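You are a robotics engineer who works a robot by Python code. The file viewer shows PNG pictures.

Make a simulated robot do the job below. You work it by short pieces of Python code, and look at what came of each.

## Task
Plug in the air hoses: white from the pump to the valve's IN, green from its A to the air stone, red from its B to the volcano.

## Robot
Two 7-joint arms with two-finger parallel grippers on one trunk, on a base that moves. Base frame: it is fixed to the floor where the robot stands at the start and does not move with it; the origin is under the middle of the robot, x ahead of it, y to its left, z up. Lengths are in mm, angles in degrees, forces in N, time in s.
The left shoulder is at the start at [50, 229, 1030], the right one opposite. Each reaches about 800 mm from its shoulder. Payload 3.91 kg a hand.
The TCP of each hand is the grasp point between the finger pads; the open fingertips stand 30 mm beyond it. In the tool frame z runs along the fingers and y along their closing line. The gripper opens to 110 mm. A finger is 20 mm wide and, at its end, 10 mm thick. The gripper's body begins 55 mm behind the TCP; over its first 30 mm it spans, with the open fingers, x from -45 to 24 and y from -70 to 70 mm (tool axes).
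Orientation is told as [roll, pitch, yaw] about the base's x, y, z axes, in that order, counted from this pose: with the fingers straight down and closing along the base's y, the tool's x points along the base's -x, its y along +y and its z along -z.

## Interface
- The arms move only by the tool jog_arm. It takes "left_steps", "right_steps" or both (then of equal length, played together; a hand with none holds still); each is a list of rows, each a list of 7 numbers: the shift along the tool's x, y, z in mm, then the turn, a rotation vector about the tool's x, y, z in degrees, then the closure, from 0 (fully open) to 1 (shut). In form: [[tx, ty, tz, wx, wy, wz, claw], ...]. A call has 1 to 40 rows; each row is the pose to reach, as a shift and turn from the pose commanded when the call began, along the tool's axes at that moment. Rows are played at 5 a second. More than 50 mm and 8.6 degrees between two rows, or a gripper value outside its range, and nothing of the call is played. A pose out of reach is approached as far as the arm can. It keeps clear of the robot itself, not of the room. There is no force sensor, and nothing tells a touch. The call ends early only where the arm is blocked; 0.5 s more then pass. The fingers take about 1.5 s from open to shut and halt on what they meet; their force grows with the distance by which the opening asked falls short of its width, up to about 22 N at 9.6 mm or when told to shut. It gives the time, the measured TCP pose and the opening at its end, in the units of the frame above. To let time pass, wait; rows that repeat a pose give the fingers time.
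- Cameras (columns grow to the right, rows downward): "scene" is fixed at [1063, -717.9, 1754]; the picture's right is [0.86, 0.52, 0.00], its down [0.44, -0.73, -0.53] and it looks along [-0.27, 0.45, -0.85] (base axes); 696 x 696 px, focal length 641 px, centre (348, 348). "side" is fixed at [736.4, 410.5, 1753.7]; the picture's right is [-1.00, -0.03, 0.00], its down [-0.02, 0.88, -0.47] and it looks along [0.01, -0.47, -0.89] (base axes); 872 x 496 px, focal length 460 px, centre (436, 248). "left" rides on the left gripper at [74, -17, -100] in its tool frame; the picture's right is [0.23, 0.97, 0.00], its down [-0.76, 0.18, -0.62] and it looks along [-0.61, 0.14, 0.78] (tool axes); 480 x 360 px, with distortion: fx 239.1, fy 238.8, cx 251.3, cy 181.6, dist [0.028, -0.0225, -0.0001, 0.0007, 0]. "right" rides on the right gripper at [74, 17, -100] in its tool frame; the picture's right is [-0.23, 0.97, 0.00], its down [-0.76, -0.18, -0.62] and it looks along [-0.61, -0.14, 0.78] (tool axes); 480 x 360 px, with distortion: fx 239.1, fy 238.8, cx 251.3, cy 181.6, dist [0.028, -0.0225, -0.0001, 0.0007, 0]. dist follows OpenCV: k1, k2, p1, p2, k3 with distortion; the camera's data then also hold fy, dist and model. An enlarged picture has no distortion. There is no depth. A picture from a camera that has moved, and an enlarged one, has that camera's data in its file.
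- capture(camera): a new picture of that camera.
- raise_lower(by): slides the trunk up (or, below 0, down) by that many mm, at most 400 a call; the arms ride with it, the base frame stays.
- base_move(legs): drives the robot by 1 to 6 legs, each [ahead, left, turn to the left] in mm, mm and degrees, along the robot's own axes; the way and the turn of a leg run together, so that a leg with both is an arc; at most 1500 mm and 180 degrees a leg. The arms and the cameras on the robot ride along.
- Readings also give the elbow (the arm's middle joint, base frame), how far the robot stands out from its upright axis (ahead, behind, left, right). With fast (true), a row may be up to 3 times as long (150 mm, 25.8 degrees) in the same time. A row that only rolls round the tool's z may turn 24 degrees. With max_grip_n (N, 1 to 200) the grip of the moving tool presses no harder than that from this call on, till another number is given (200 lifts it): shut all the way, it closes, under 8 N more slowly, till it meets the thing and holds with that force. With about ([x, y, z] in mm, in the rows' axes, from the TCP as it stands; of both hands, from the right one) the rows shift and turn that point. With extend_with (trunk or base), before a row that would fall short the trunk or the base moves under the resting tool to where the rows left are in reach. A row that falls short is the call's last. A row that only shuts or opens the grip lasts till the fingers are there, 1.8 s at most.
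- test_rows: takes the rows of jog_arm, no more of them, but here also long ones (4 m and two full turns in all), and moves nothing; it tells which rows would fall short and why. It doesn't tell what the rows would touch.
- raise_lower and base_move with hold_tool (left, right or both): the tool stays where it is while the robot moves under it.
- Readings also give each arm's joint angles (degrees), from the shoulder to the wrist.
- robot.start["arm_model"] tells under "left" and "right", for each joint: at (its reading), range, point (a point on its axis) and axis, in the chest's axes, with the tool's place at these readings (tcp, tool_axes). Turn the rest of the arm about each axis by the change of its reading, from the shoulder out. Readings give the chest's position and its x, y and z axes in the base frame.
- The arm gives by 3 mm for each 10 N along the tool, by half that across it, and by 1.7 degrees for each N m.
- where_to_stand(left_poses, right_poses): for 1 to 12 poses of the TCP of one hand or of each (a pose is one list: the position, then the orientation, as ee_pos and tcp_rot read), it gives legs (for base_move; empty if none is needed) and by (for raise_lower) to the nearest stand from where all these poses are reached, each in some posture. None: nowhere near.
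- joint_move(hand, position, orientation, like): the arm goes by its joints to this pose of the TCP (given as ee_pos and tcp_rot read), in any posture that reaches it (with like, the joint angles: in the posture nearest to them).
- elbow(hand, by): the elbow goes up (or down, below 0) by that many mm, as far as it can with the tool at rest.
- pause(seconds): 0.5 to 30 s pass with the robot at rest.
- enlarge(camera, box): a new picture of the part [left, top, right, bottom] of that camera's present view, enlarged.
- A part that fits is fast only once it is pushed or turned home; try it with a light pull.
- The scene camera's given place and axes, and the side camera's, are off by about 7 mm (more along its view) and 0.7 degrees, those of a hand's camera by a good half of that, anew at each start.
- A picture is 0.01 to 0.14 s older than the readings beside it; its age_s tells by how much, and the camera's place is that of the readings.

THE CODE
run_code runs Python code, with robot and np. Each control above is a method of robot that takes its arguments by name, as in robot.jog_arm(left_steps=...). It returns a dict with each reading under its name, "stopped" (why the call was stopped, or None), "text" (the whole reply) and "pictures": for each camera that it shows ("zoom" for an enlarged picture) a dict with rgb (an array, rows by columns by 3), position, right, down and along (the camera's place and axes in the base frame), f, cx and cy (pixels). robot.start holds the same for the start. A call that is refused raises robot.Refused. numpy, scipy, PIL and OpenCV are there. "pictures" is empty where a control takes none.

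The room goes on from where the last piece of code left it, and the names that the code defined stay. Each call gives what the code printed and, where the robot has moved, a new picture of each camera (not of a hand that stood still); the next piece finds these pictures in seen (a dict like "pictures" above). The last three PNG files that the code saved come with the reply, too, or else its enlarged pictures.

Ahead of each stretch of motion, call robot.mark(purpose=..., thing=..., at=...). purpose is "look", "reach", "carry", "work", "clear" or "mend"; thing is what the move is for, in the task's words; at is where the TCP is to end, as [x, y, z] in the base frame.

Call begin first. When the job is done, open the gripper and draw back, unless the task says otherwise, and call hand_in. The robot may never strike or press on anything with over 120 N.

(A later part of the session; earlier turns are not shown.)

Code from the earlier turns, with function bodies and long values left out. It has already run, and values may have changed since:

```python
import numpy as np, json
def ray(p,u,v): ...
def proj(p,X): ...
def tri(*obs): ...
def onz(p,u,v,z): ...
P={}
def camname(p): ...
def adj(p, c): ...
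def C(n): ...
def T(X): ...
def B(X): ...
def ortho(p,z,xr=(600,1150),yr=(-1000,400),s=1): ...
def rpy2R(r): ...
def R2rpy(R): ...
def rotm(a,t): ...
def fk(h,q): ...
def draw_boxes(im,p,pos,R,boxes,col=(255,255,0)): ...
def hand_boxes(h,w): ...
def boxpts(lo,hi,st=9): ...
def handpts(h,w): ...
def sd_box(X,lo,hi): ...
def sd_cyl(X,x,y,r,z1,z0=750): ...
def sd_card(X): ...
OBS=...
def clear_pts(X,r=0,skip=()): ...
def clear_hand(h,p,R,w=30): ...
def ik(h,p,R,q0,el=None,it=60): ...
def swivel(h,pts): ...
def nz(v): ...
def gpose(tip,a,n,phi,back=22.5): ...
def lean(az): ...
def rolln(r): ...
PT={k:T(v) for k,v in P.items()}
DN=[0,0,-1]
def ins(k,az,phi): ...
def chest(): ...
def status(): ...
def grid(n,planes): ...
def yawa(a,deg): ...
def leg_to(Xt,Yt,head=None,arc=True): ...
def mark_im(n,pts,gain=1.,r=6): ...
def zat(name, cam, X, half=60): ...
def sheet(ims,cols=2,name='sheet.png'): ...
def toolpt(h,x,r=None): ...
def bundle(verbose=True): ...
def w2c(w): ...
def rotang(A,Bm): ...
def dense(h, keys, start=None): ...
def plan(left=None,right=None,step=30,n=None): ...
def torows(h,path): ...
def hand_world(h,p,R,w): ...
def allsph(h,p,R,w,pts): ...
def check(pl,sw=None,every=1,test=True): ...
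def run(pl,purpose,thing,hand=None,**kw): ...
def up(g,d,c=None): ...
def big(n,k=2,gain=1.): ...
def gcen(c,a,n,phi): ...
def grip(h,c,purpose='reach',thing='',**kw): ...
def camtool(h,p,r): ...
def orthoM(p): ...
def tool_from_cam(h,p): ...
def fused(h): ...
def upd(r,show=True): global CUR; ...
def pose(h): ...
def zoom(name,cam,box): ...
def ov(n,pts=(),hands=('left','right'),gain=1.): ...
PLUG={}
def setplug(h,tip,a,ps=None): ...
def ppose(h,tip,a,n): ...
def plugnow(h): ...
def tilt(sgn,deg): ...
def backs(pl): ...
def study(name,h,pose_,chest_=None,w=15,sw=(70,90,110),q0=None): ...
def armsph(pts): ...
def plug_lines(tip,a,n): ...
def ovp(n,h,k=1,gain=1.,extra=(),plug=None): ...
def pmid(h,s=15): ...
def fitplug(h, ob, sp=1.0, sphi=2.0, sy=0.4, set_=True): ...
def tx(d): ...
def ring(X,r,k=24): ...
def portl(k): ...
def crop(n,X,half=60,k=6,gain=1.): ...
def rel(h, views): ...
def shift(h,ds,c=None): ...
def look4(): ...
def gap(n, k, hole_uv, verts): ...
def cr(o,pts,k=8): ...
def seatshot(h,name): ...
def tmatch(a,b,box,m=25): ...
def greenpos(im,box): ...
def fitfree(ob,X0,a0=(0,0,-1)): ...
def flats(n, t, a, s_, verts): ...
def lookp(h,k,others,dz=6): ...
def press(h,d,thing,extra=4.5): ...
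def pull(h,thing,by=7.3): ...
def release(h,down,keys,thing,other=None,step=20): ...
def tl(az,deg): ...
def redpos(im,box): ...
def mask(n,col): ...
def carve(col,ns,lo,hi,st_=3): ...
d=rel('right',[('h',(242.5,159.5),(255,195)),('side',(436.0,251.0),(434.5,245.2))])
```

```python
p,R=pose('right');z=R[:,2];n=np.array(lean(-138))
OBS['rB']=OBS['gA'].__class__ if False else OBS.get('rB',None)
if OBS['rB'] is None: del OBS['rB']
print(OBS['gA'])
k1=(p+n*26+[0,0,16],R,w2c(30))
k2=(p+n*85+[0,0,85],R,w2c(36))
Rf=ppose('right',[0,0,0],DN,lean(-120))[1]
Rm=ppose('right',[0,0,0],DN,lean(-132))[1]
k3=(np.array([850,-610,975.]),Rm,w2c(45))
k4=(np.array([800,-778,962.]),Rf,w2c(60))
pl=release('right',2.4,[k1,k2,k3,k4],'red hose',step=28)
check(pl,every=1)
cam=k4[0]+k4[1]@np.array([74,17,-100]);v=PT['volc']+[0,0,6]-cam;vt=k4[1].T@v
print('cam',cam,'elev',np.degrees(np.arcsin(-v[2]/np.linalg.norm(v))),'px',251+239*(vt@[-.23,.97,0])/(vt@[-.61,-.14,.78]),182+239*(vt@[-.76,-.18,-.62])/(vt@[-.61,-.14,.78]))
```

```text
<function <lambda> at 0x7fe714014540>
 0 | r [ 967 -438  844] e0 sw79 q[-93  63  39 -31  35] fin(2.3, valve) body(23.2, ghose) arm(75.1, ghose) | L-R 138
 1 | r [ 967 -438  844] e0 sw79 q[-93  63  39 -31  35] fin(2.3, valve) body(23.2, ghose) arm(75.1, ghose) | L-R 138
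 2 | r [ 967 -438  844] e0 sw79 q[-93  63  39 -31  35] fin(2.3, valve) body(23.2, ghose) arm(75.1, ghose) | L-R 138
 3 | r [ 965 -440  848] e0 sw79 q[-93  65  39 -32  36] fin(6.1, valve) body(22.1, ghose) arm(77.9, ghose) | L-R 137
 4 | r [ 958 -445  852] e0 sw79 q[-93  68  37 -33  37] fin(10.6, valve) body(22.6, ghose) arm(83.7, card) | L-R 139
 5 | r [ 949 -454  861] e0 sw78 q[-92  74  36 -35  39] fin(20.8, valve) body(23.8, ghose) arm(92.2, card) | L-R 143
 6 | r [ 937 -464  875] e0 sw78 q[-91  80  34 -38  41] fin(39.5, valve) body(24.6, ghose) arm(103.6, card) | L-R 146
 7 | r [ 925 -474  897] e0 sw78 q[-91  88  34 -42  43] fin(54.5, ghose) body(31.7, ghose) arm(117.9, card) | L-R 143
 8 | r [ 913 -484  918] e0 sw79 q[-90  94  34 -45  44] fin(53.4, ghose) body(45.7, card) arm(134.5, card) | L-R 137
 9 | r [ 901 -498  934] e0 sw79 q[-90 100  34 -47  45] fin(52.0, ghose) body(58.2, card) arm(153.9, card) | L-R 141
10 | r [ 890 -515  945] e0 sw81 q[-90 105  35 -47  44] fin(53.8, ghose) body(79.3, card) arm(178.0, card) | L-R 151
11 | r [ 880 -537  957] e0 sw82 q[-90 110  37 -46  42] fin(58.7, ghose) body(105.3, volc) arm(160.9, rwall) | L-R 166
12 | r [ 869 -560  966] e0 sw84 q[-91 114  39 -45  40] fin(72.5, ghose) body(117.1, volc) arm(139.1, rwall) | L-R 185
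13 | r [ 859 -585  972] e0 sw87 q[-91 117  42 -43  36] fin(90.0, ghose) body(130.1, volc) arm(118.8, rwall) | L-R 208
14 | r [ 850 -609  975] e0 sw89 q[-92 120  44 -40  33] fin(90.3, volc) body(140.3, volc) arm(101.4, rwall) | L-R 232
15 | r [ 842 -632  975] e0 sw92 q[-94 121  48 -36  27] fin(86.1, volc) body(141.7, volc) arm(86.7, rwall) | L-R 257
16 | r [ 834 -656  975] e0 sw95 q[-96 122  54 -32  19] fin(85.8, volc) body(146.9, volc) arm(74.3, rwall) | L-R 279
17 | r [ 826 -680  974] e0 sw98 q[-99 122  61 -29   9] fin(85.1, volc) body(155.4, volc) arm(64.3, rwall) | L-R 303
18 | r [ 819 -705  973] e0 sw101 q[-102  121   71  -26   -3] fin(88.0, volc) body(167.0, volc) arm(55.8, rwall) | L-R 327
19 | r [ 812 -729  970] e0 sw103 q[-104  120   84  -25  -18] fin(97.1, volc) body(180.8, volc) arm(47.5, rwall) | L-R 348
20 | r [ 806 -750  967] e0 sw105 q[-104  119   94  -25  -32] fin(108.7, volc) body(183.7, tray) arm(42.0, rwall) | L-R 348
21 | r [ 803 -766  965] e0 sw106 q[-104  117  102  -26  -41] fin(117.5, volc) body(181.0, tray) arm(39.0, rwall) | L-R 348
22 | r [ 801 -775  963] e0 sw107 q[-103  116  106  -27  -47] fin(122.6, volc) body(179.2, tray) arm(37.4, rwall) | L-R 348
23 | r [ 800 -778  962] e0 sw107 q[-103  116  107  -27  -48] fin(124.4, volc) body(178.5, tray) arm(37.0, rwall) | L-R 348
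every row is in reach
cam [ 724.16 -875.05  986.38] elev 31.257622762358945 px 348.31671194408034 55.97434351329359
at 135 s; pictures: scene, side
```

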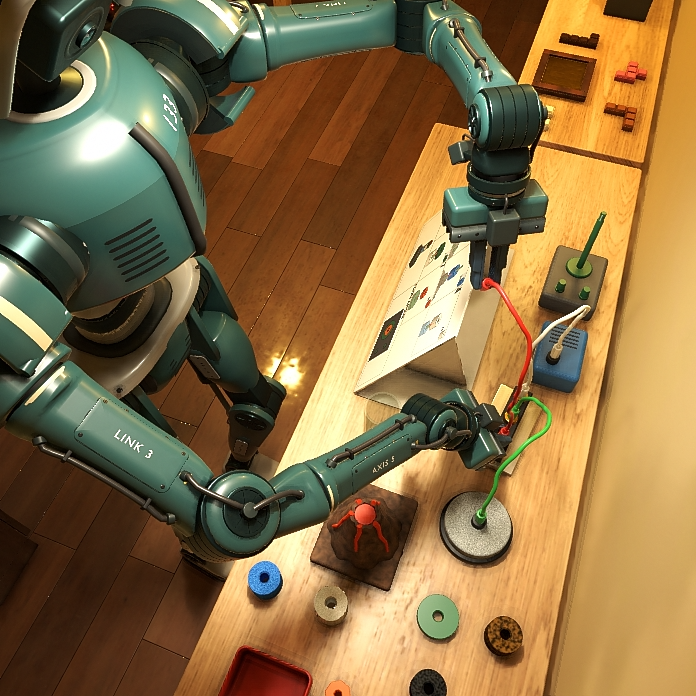

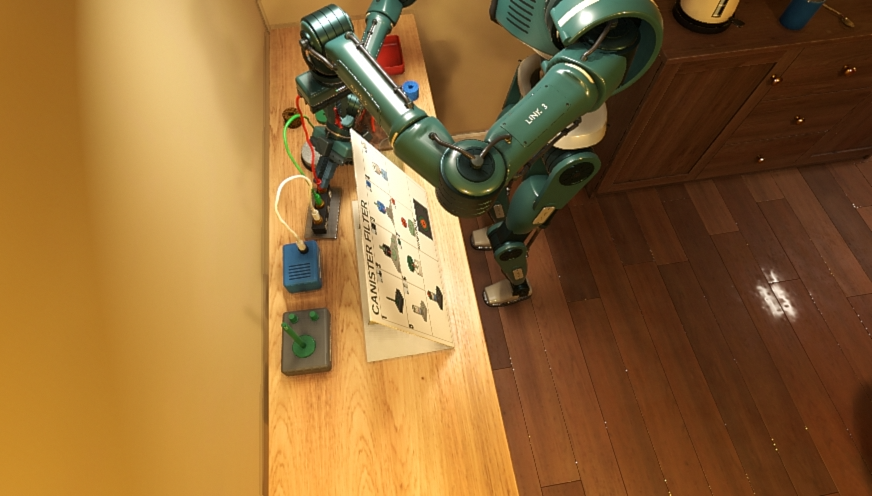

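```python
for (pe,az) in [([815,-745,950.],-130),([830,-750,945.],-134),([830,-740,935.],-138),([820,-735,940.],-130)]:
    Rf=ppose('right',[0,0,0],DN,lean(az))[1];Rm=ppose('right',[0,0,0],DN,lean((az-138)/2))[1]
    k3=(np.array([860,-600,965.]),Rm,w2c(45));k4=(np.array(pe),Rf,w2c(60))
    pl=release('right',2.4,[k1,k2,k3,k4],'red hose',step=28)
    print(pe,az);check(pl,every=50,test=False)
    cam=k4[0]+k4[1]@np.array([74,17,-100]);v=PT['volc']+[0,0,6]-cam;vt=k4[1].T@v
    print('cam',cam,'elev',np.degrees(np.arcsin(-v[2]/np.linalg.norm(v))),'px',251+239*(vt@[-.23,.97,0])/(vt@[-.61,-.14,.78]),182+239*(vt@[-.76,-.18,-.62])/(vt@[-.61,-.14,.78]))
for az in (155,160,165,170,175,180):
    g=ppose('left',PT['volc']+[0,0,-13],DN,lean(az));print(az,np.round(g[0]),clear_hand('left',*g,15),clear_hand('left',*g,30))
```

```text
[815, -745, 950.0] -130
 0 | r [ 967 -438  844] e0 sw79 q[-93  63  39 -31  35] fin(2.3, valve) body(23.2, ghose) arm(75.1, ghose) | L-R 138
21 | r [ 815 -745  950] e0 sw106 q[-104  119   71  -21   -5] fin(86.7, volc) body(166.5, tray) arm(46.5, rwall) | L-R 348
cam [ 723.46 -827.41  974.38] elev 33.810527008507634 px 382.352308435002 23.12030313618257
[830, -750, 945.0] -134
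 0 | r [ 967 -438  844] e0 sw79 q[-93  63  39 -31  35] fin(2.3, valve) body(23.2, ghose) arm(75.1, ghose) | L-R 138
21 | r [ 830 -750  945] e0 sw105 q[-102  117   65  -21    4] fin(82.3, volc) body(159.3, volc) arm(48.9, rwall) | L-R 348
cam [ 732.94 -825.82  969.38] elev 33.387888331721676 px 415.3039782386368 6.621631265577662
[830, -740, 935.0] -138
 0 | r [ 967 -438  844] e0 sw79 q[-93  63  39 -31  35] fin(2.3, valve) body(23.2, ghose) arm(75.1, ghose) | L-R 138
21 | r [ 830 -740  935] e0 sw103 q[-98 118  48 -23  22] fin(67.0, volc) body(143.0, volc) arm(53.3, rwall) | L-R 348
cam [ 727.88 -808.87  959.38] elev 33.44129172341533 px 427.62749868321896 -1.4931981301134272
[820, -735, 940.0] -130
 0 | r [ 967 -438  844] e0 sw79 q[-93  63  39 -31  35] fin(2.3, valve) body(23.2, ghose) arm(75.1, ghose) | L-R 138
21 | r [ 820 -735  940] e0 sw105 q[-104  118   66  -20    0] fin(71.8, volc) body(154.1, volc) arm(51.5, rwall) | L-R 348
cam [ 728.46 -817.41  964.38] elev 33.37023885400727 px 386.31940241285196 23.813351985794867
155 [ 758. -564.  824.] ((1.7, 'volc'), (14.7, 'glass')) ((6.8, 'volc'), (14.7, 'glass'))
160 [ 757. -566.  824.] ((1.7, 'volc'), (20.7, 'glass')) ((6.9, 'volc'), (20.7, 'glass'))
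165 [ 757. -568.  824.] ((1.7, 'volc'), (26.9, 'glass')) ((6.9, 'volc'), (26.9, 'glass'))
170 [ 756. -569.  824.] ((1.8, 'volc'), (33.3, 'glass')) ((6.9, 'volc'), (33.3, 'glass'))
175 [ 756. -571.  824.] ((1.8, 'volc'), (39.8, 'glass')) ((6.9, 'volc'), (39.8, 'glass'))
180 [ 756. -573.  824.] ((1.8, 'volc'), (46.2, 'glass')) ((7.0, 'volc'), (46.2, 'glass'))
at 135 s; pictures: none, as the robot has not moved
```

```python
az=-124
Rf=ppose('right',[0,0,0],DN,lean(az))[1];Rm=ppose('right',[0,0,0],DN,lean(-132))[1]
k3=(np.array([862,-600,965.]),Rm,w2c(45));k4=(np.array([820,-752,950.]),Rf,w2c(60))
pl=release('right',2.4,[k1,k2,k3,k4],'red hose',step=28)
check(pl,every=4)
r=run(pl,'clear','red hose')
zat('s','scene',P['B']+[0,0,20],40);zat('d','side',P['B']+[0,0,20],40);zat('v','right',P['volc'],40);zat('l','left',P['B']+[0,0,20],40)
sheet([big('s',1,1.2),big('d',1,1.2),big('v',2,1.2),big('l',2,1.2)],2)
```

```text
0 | r [ 967 -438  844] e0 sw79 q[-93  63  39 -31  35] fin(2.3, valve) body(23.2, ghose) arm(75.1, ghose) | L-R 138
 4 | r [ 957 -446  853] e0 sw79 q[-93  69  37 -33  38] fin(11.4, valve) body(22.6, ghose) arm(84.6, card) | L-R 140
 8 | r [ 909 -488  924] e0 sw79 q[-90  96  34 -46  44] fin(53.3, ghose) body(48.1, card) arm(139.6, card) | L-R 137
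12 | r [ 871 -574  962] e0 sw86 q[-91 114  41 -42  37] fin(72.9, ghose) body(115.2, volc) arm(130.4, rwall) | L-R 198
16 | r [ 840 -673  963] e0 sw98 q[-99 119  58 -28  13] fin(74.3, volc) body(139.5, volc) arm(71.5, rwall) | L-R 297
20 | r [ 821 -749  951] e0 sw106 q[-106  115   91  -22  -27] fin(90.7, volc) body(167.4, tray) arm(47.1, rwall) | L-R 348
21 | r [ 820 -752  950] e0 sw106 q[-106  115   93  -22  -29] fin(92.5, volc) body(166.5, tray) arm(46.2, rwall) | L-R 348
every row is in reach
t 139.7 stopped None chest [ 408.62 -500.96 1269.3 ] head [495.4, -417.4, 11.0] out [533.0, 295.0, 486.0, 591.0]
  left [ 886.76 -363.37 1131.21] rpy [0.2, -14.0, -50.5] w 12.8 q [ 86  42 -77 102  90 -87  -1] sw 81 arm (225.7, 'wall') hand ((73.4, 'card'), (152.8, 'card'))
  right [ 817.97 -753.49  948.94] rpy [-0.3, -43.1, 66.2] w 58.7 q [  71   77 -105  115   93  -21  -31] sw 107 arm (45.3, 'rwall') hand ((93.0, 'volc'), (163.3, 'tray'))
  err right [-2.03 -1.49 -1.06] 0.95 deg
at 140 s; pictures: scene, right, side, sheet.png
```

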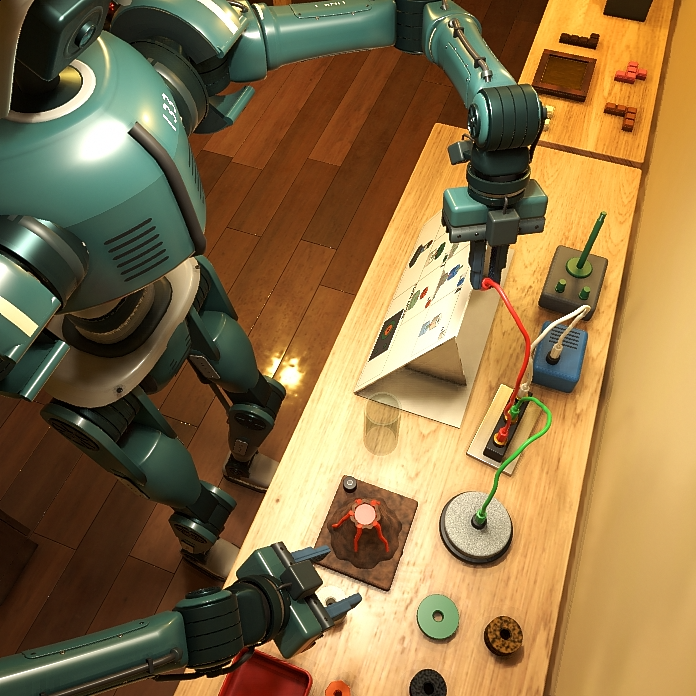

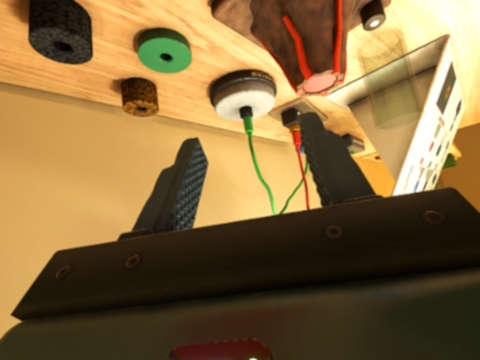

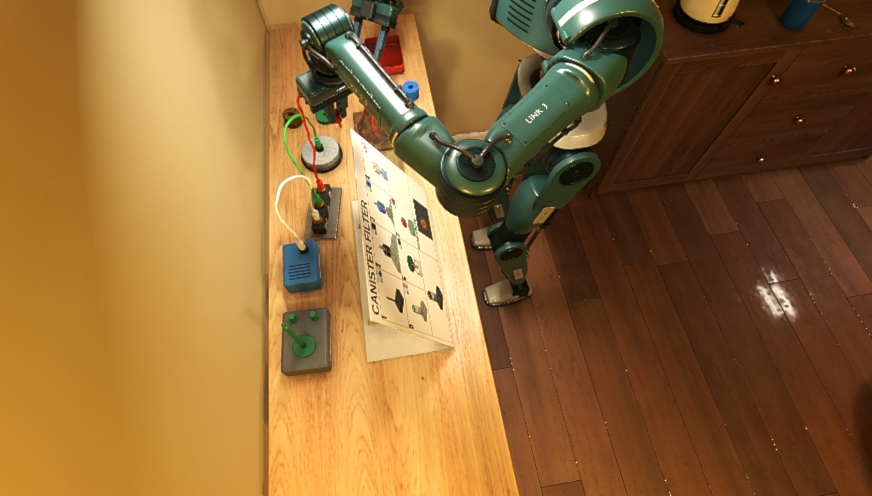

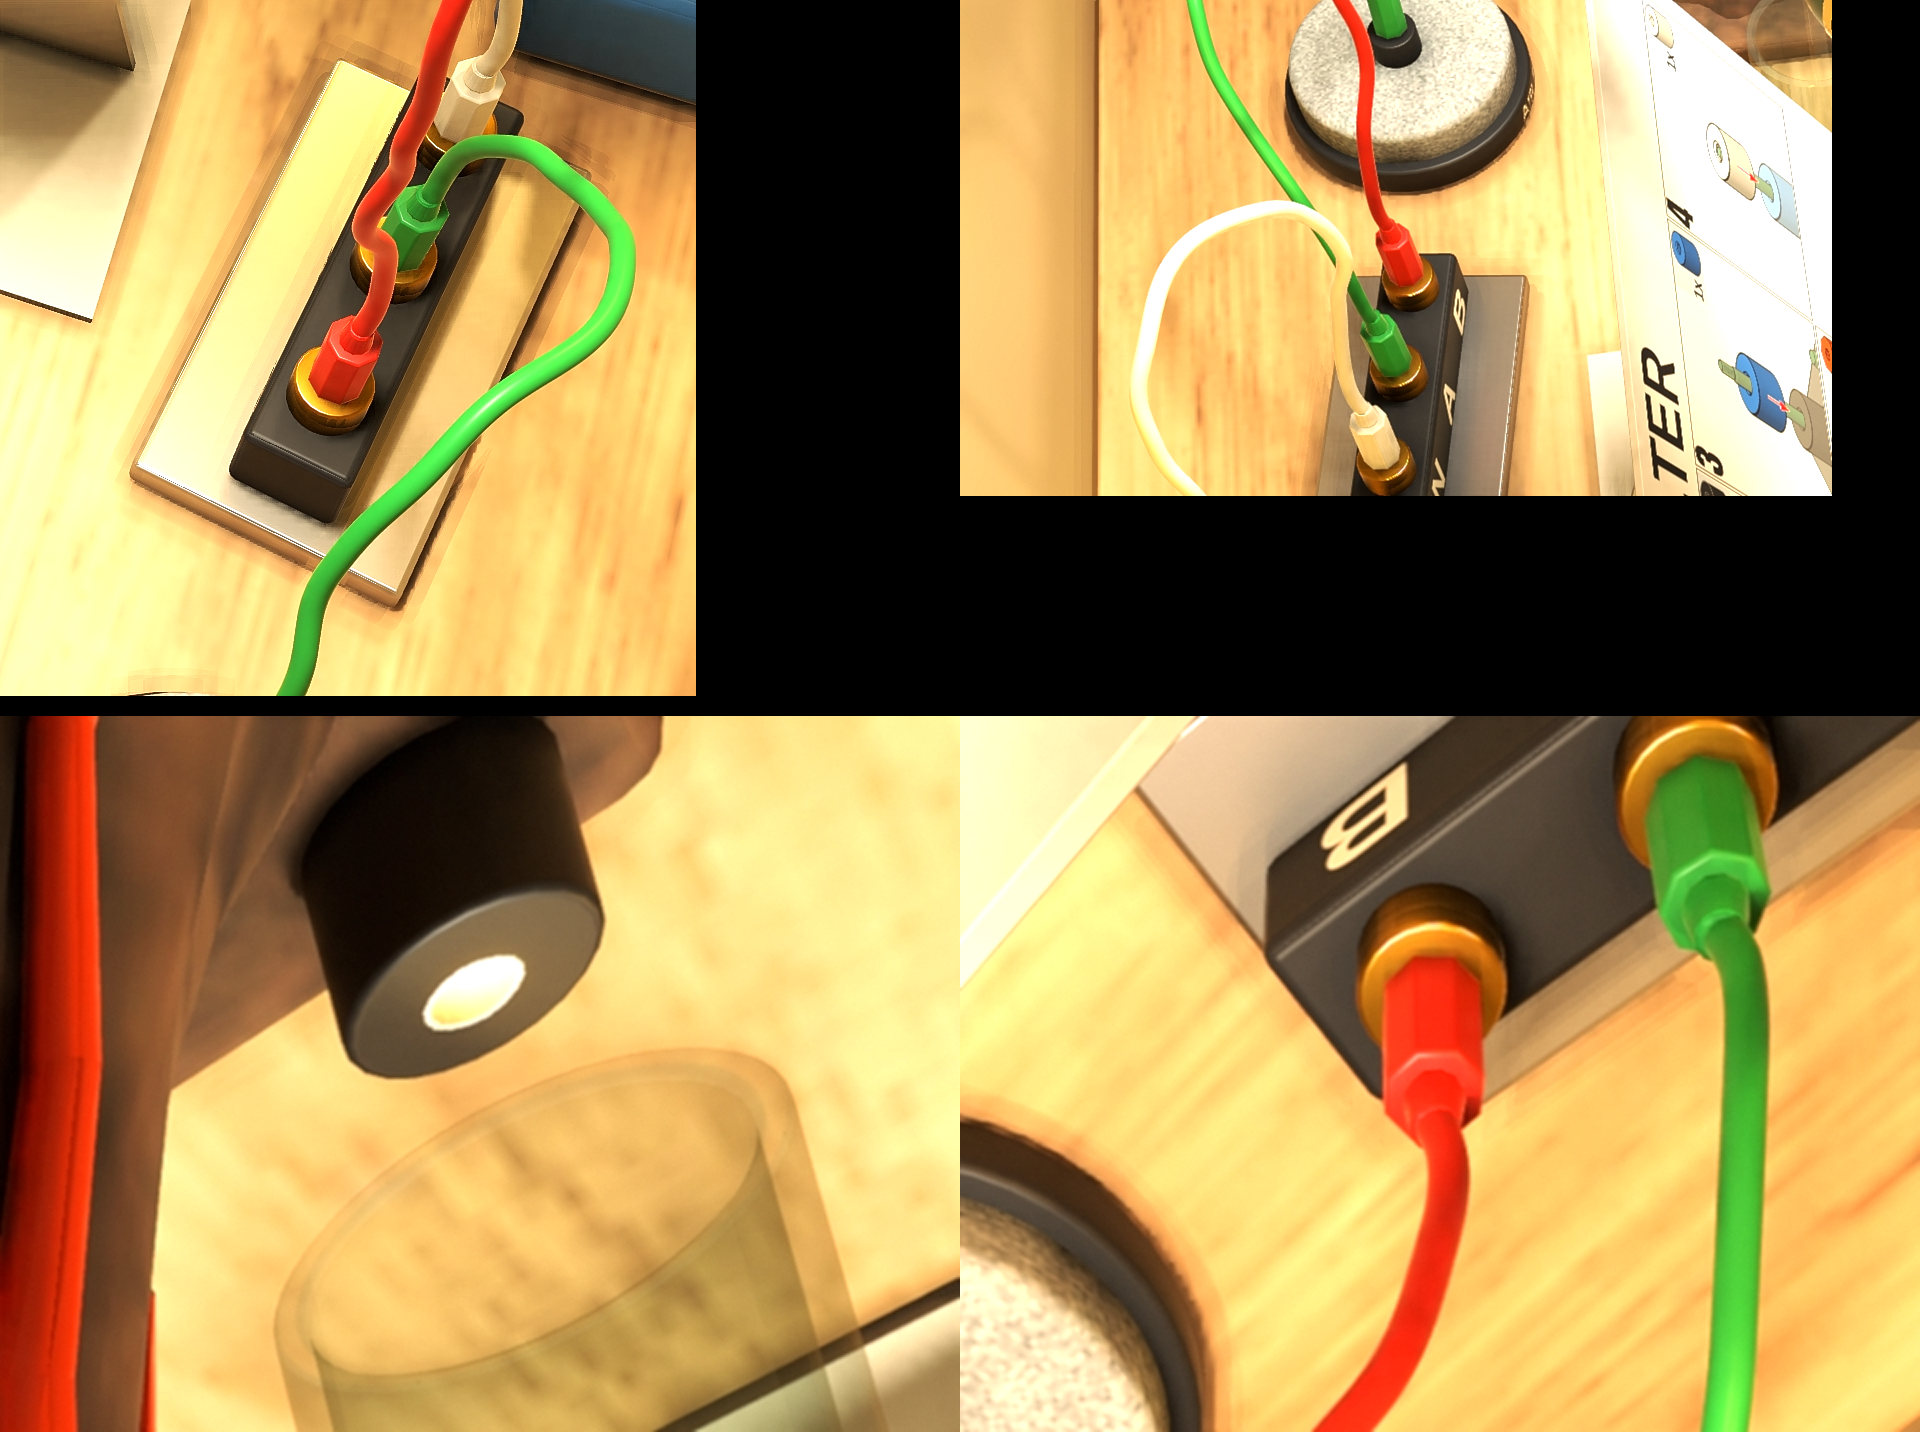

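```python
Bback=PT['B']+[0,0,34]
def hd(pl): return [int(np.linalg.norm(p+R@(PLUG['left'][0]-46*PLUG['left'][1])-Bback)) for p,R,c in pl['left']]
for azf in (165,172):
    gV=ppose('left',PT['volc']+[0,0,6],DN,lean(azf))
    w1=ppose('left',[885,-450,1066],*tl(132,62))
    w2=ppose('left',[862,-535,990],*tl(150,72))
    w3=ppose('left',[808,-570,892],*tl(azf-3,85))
    w4=ppose('left',PT['volc']+[2,0,40],DN,lean(azf))
    pl=plan(left=[w1,w2,w3,w4,gV],step=26)
    check(pl,every=2);print(hd(pl))
    print([clear_pts(np.array([p+R@PLUG['left'][0]]))for p,R,c in pl['left']][::2])
```

```text
0 | l [ 887 -366 1131] e0 sw81 q[-77 103  89 -87   0] fin(73.4, card) body(152.7, card) arm(226.6, wall) | L-R 348
 2 | l [ 887 -390 1129] e0 sw81 q[-78 103  88 -86   6] fin(71.6, card) body(150.4, card) arm(224.1, card) | L-R 348
 4 | l [ 886 -433 1120] e0 sw82 q[-79 103  83 -83  18] fin(67.8, card) body(139.9, card) arm(211.6, card) | L-R 315
 6 | l [ 882 -474 1102] e0 sw82 q[-81 104  75 -80  31] fin(72.8, card) body(120.3, card) arm(196.5, card) | L-R 270
 8 | l [ 868 -511 1067] e0 sw82 q[-85 106  64 -77  48] fin(84.9, card) body(87.1, card) arm(173.6, card) | L-R 219
10 | l [ 851 -535 1030] e0 sw82 q[-89 108  51 -77  63] fin(102.0, card) body(73.9, card) arm(149.2, card) | L-R 177
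12 | l [ 826 -552  991] e0 sw80 q[-95 111  36 -78  75] fin(97.8, glass) body(89.0, card) arm(125.8, card) | L-R 146
14 | l [ 798 -562  950] e0 sw77 q[-101  111   21  -82   87] fin(65.9, glass) body(101.0, glass) arm(108.6, card) | L-R 126
16 | l [ 771 -566  909] e0 sw74 q[-107  108    9  -84   95] fin(42.7, volc) body(64.8, glass) arm(105.4, card) | L-R 119
18 | l [ 758 -568  869] e0 sw72 q[-111  103    1  -83  100] fin(35.4, volc) body(47.5, glass) arm(107.4, card) | L-R 126
20 | l [ 757 -568  846] e0 sw72 q[-113   99   -1  -81  101] fin(23.5, volc) body(35.4, glass) arm(108.8, card) | L-R 130
21 | l [ 757 -568  843] e0 sw72 q[-113   99   -1  -81  101] fin(20.7, volc) body(34.0, glass) arm(109.0, card) | L-R 131
every row is in reach
[290, 289, 286, 282, 278, 274, 268, 261, 254, 247, 241, 238, 237, 237, 238, 240, 245, 249, 249, 249, 249, 249]
[(57.9, 'card'), (56.2, 'card'), (52.5, 'card'), (72.4, 'card'), (104.8, 'card'), (121.7, 'glass'), (93.3, 'glass'), (60.4, 'volc'), (44.4, 'volc'), (31.0, 'volc'), (8.6, 'volc')]
 0 | l [ 887 -366 1131] e0 sw81 q[-77 103  89 -87   0] fin(73.4, card) body(152.7, card) arm(226.6, wall) | L-R 348
 2 | l [ 887 -390 1129] e0 sw81 q[-78 103  88 -86   6] fin(71.5, card) body(150.4, card) arm(224.0, card) | L-R 348
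 4 | l [ 886 -433 1120] e0 sw82 q[-79 103  83 -83  18] fin(67.8, card) body(139.9, card) arm(211.5, card) | L-R 314
 6 | l [ 882 -474 1102] e0 sw82 q[-81 104  75 -80  32] fin(72.8, card) body(120.1, card) arm(196.4, card) | L-R 270
 8 | l [ 868 -511 1067] e0 sw82 q[-85 106  64 -77  48] fin(84.7, card) body(86.8, card) arm(173.5, card) | L-R 219
10 | l [ 851 -535 1029] e0 sw82 q[-90 108  50 -77  64] fin(102.5, card) body(74.6, card) arm(148.8, card) | L-R 177
12 | l [ 826 -553  991] e0 sw80 q[-95 110  36 -81  79] fin(97.6, glass) body(93.7, card) arm(124.4, card) | L-R 144
14 | l [ 798 -564  950] e0 sw77 q[-101  109   22  -87   92] fin(65.9, glass) body(101.9, glass) arm(106.8, card) | L-R 118
16 | l [ 771 -569  909] e0 sw74 q[-107  106   11  -90  101] fin(41.5, volc) body(71.3, glass) arm(104.2, card) | L-R 110
18 | l [ 757 -570  869] e0 sw72 q[-112  100    4  -89  106] fin(34.0, volc) body(55.6, glass) arm(106.5, card) | L-R 117
20 | l [ 756 -570  846] e0 sw72 q[-113   97    2  -86  107] fin(23.5, volc) body(43.0, glass) arm(108.0, card) | L-R 121
21 | l [ 756 -570  843] e0 sw72 q[-113   96    2  -86  107] fin(20.7, volc) body(41.4, glass) arm(108.2, card) | L-R 121
every row is in reach
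[290, 289, 286, 282, 278, 274, 268, 261, 253, 247, 241, 238, 236, 237, 238, 240, 245, 249, 249, 249, 249, 249]
[(57.9, 'card'), (56.2, 'card'), (52.5, 'card'), (72.4, 'card'), (104.8, 'card'), (121.5, 'glass'), (93.5, 'glass'), (60.4, 'volc'), (44.3, 'volc'), (31.0, 'volc'), (8.6, 'volc')]
at 140 s; pictures: scene, side
```

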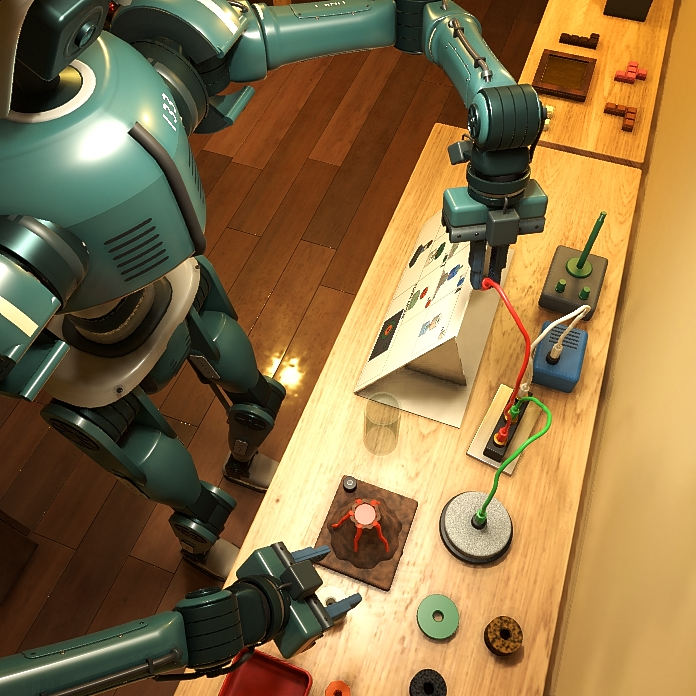

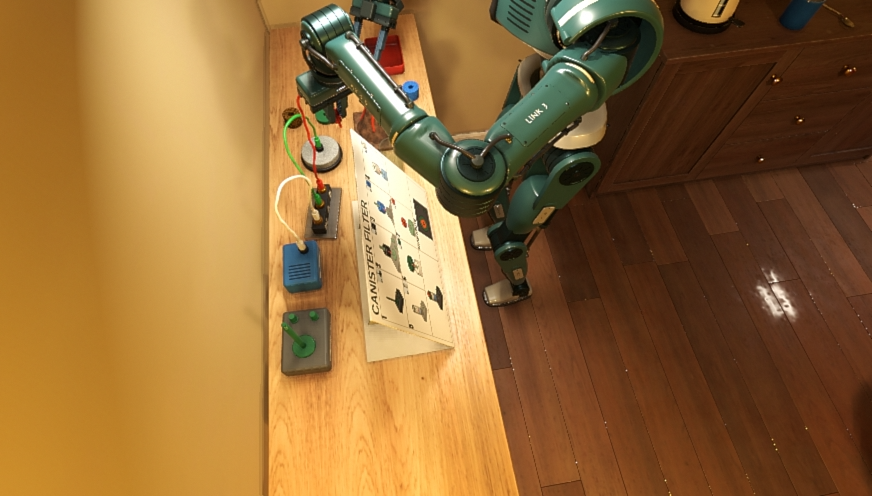

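```python
azf=166
gV=ppose('left',PT['volc']+[0,0,6],DN,lean(azf))
w1=ppose('left',[887,-450,1064],*tl(134,62))
w2=ppose('left',[862,-535,988],*tl(151,72))
w3=ppose('left',[808,-570,892],*tl(azf-3,85))
w4=ppose('left',PT['volc']+[2,0,40],DN,lean(azf))
pl=plan(left=[w1,w2,w3,w4,gV],step=24)
check(pl,every=6)
r=run(pl,'carry','red hose')
zat('h','left',P['volc']+[0,0,6],28);zat('right','right',P['volc']+[0,0,6],20)
sheet([big('h',2,1.4),big('right',2,1.2)],2)
```

```text
0 | l [ 887 -366 1131] e0 sw81 q[-77 103  90 -87   0] fin(73.4, card) body(152.7, card) arm(226.5, wall) | L-R 348
 6 | l [ 887 -462 1107] e0 sw82 q[-81 103  78 -81  29] fin(69.4, card) body(125.9, card) arm(200.9, card) | L-R 284
12 | l [ 841 -543 1012] e0 sw81 q[-92 109  44 -78  70] fin(110.0, card) body(79.8, card) arm(138.1, card) | L-R 162
18 | l [ 766 -567  899] e0 sw73 q[-108  107    7  -85   97] fin(39.0, volc) body(61.7, glass) arm(105.3, card) | L-R 119
23 | l [ 757 -568  843] e0 sw72 q[-113   99   -1  -81  102] fin(20.7, volc) body(35.0, glass) arm(108.6, card) | L-R 129
every row is in reach
t 144.8 stopped None chest [ 408.28 -500.6  1269.7 ] head [495.4, -417.4, 11.0] out [457.0, 295.0, 298.0, 591.0]
  left [ 756.92 -567.48  842.37] rpy [1.1, -45.8, -4.6] w 12.8 q [  51    6 -113   98   -1  -82  102] sw 71 arm (109.5, 'card') hand ((19.5, 'volc'), (34.3, 'glass'))
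  right [ 818.   -753.21  948.76] rpy [-0.4, -42.8, 66.3] w 58.7 q [  71   77 -105  115   93  -21  -30] sw 107 arm (45.9, 'rwall') hand ((92.7, 'volc'), (163.6, 'tray'))
  err left [ 0.38  0.42 -1.11] 0.34 deg
at 145 s; pictures: scene, left, side, sheet.png
```

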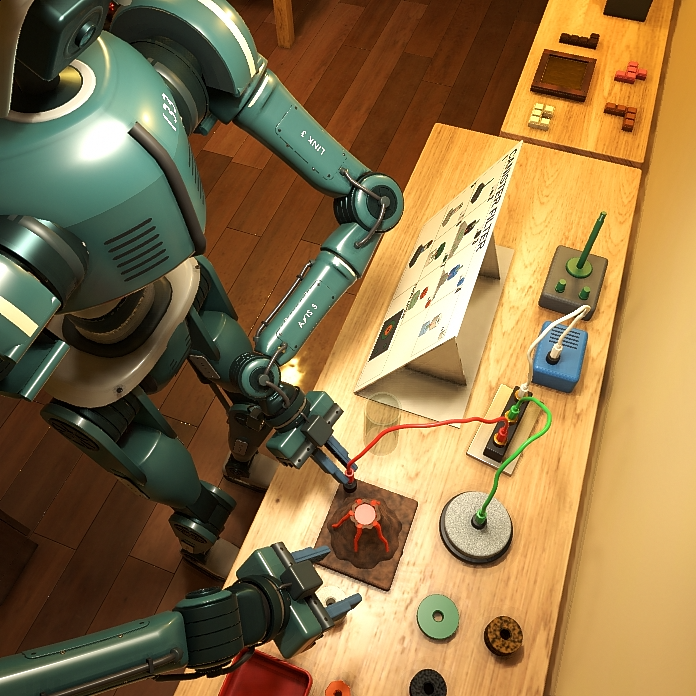

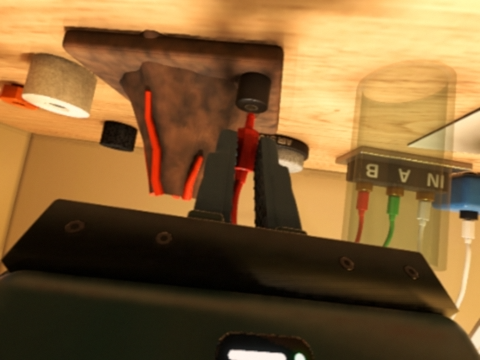

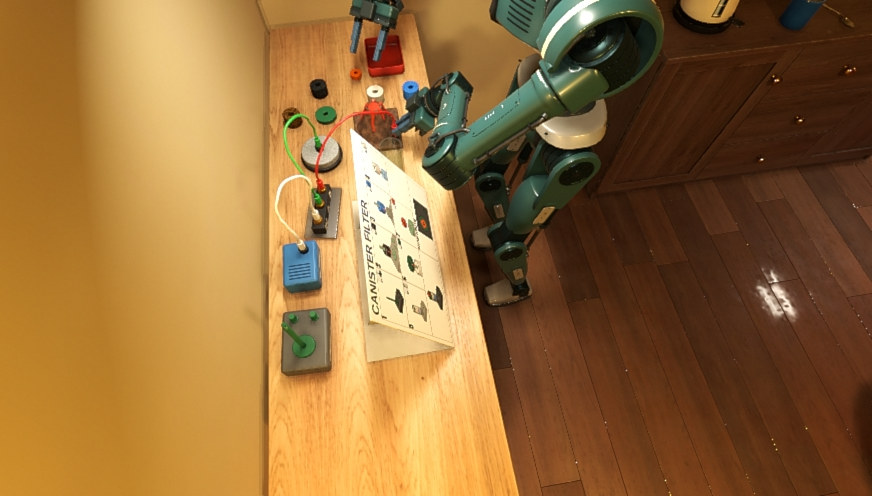

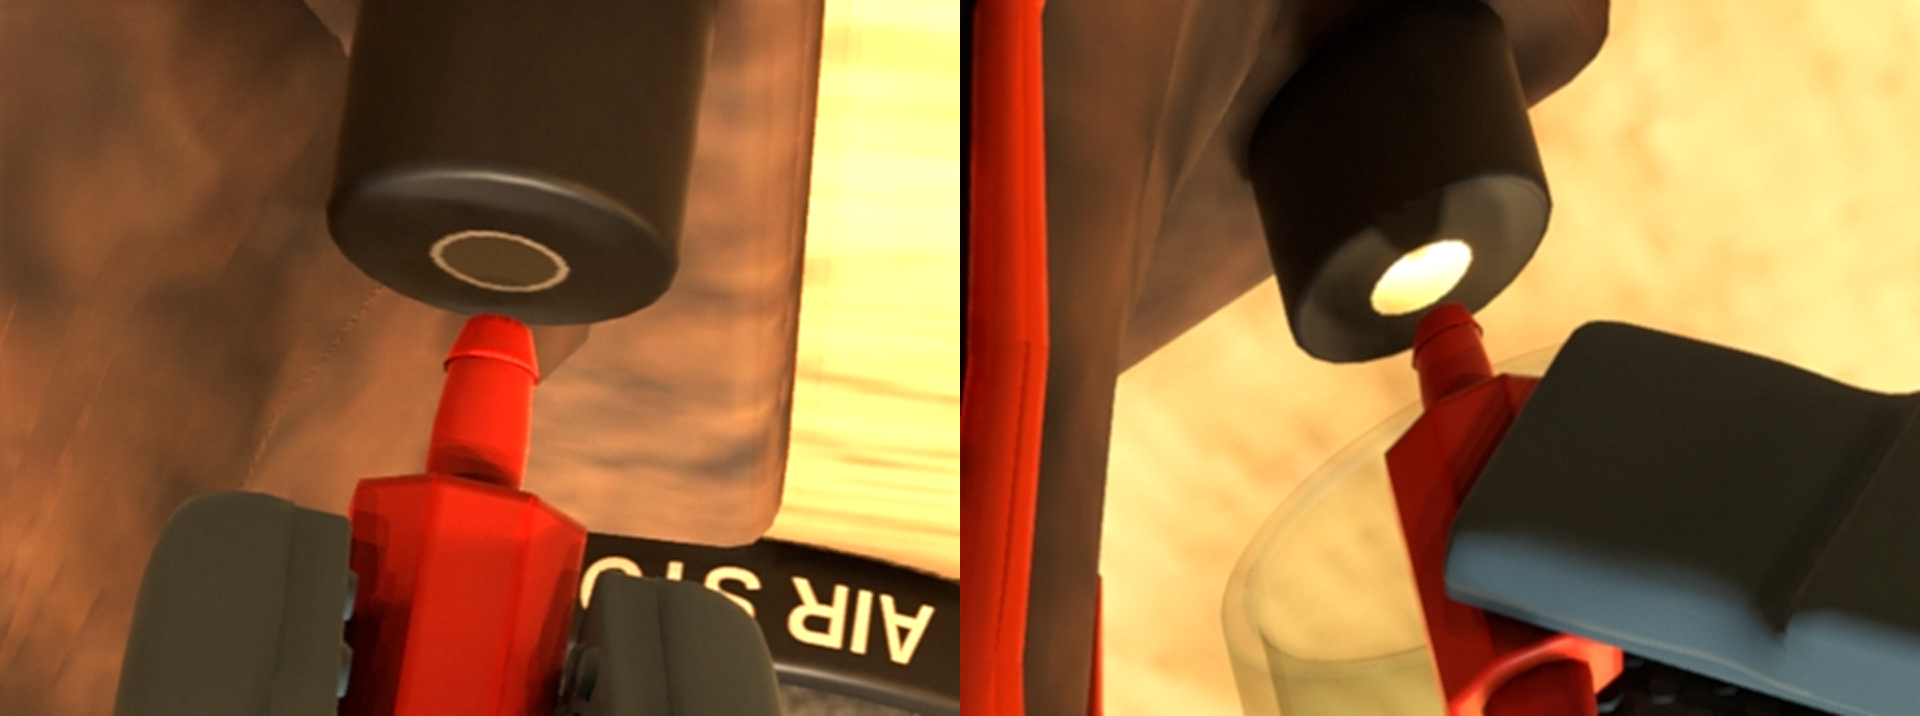

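```python
d=rel('left',[('h',(250,130.5),(246,186)),('right',(230.7,139),(243.7,173))])
```

```text
left hole [ 779.65 -573.15  794.24] [0.2, 0.2] barb [ 779.18 -572.55  801.39] [0.3, 0.3] tip->hole [ 0.47 -0.61 -4.35] axis [-0.  0. -1.] tip(model) [ 778.7  -572.81  799.26]
at 145 s; pictures: none, as the robot has not moved
```

```python
e=np.array([0.45,-0.6,-4.4])
r=run({'left':shift('left',[e*[1,1,.5],e,e])},'carry','red hose')
zat('h','left',P['volc']+[0,0,3],28);zat('right','right',P['volc']+[0,0,3],20)
sheet([big('h',2,1.4),big('right',2,1.2)],2)
```

```text
t 145.5 stopped None chest [ 408.13 -499.75 1267.8 ] head [495.4, -417.4, 11.0] out [457.0, 295.0, 295.0, 591.0]
  left [ 756.78 -569.25  838.27] rpy [1.0, -45.7, -4.4] w 12.8 q [  51    5 -114   97    0  -81  103] sw 73 arm (108.1, 'card') hand ((15.4, 'volc'), (33.2, 'glass'))
  right [ 818.   -753.22  948.86] rpy [-0.4, -42.8, 66.3] w 58.7 q [  71   77 -105  115   93  -21  -30] sw 107 arm (46.6, 'rwall') hand ((92.8, 'volc'), (163.7, 'tray'))
  err left [-0.58 -1.17  0.3 ] 0.13 deg
at 146 s; pictures: scene, left, side, sheet.png
```

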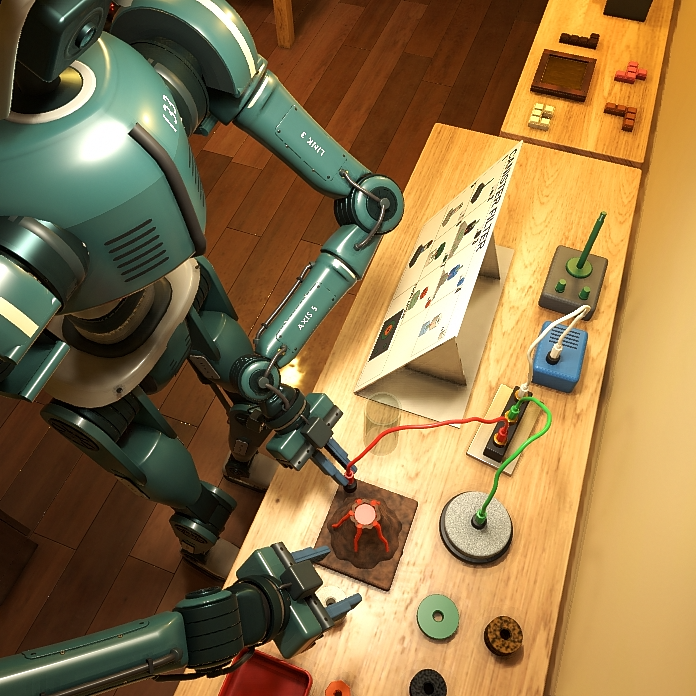

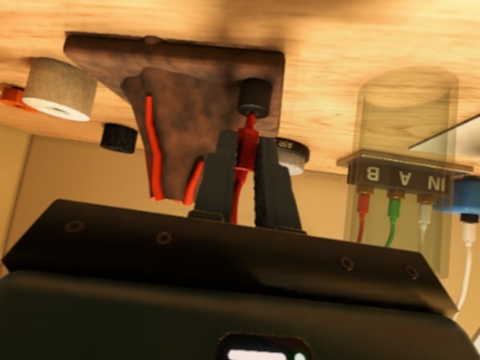

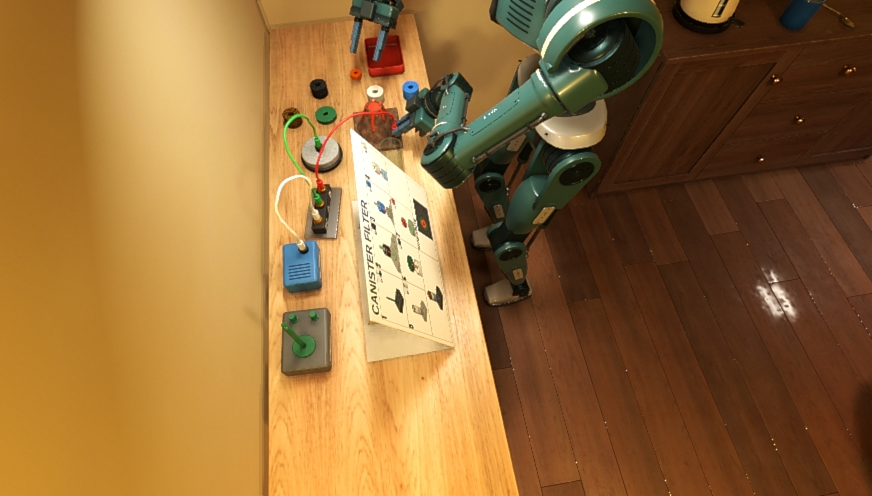

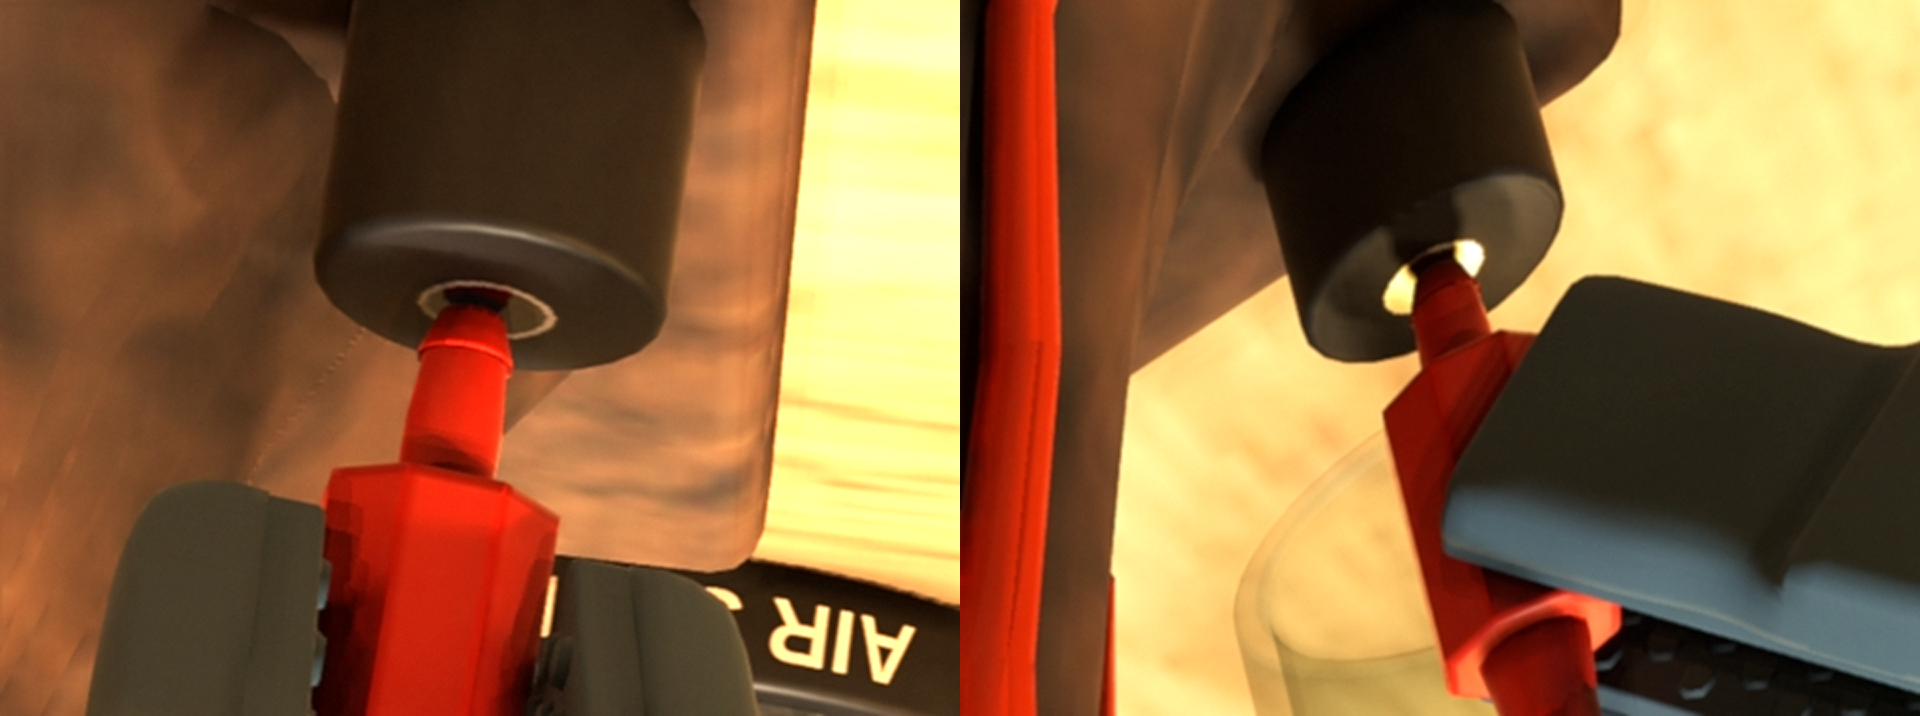

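```python
d=rel('left',[('h',(243.7,155.3),(232.7,180.5)),('right',(236.8,139),(242.8,151.5))])
assert np.hypot(d[0],d[1])<1.6 and -2<d[2]<1
# centre on the hole in the first row, then press
e=np.array([d[0],d[1],0]);tot=-d[2]+12+4.5;z0=pose('left')[0].copy()
ds=[0.3,2.5,5.5,9,12,tot-2.5,tot-1,tot,tot]
r=run({'left':shift('left',[e+[0,0,-x] for x in ds])},'work','red hose');print('cmd',tot,'moved',pose('left')[0]-z0)
seatshot('left','q1');zat('right','right',P['volc']+[0,0,3],20);sheet([big('q1',2,1.5),big('right',2,1.3)],2)
```

```text
left hole [ 779.49 -573.32  794.15] [0.1, 0.1] barb [ 778.98 -574.13  797.62] [0.1, 0.1] tip->hole [ 0.51  0.8  -0.67] axis [-0.  0. -1.] tip(model) [ 778.57 -574.54  795.15]
t 147.4 stopped None chest [ 406.74 -498.48 1268.1 ] head [495.4, -417.4, 11.0] out [456.0, 295.0, 295.0, 591.0]
  left [ 756.82 -567.69  825.43] rpy [0.8, -46.5, -4.5] w 12.8 q [  50    5 -114   95   -2  -79  104] sw 72 arm (110.9, 'card') hand ((2.7, 'volc'), (28.5, 'glass'))
  right [ 818.25 -752.83  948.4 ] rpy [-0.4, -42.8, 66.3] w 58.7 q [  71   77 -105  115   93  -21  -30] sw 107 arm (47.9, 'rwall') hand ((92.1, 'volc'), (163.1, 'tray'))
  err left [-0.47  0.77  4.33] 0.68 deg
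cmd 17.166421466936338 moved [  0.04   1.56 -12.84]
at 147 s; pictures: scene, left, side, sheet.png
```

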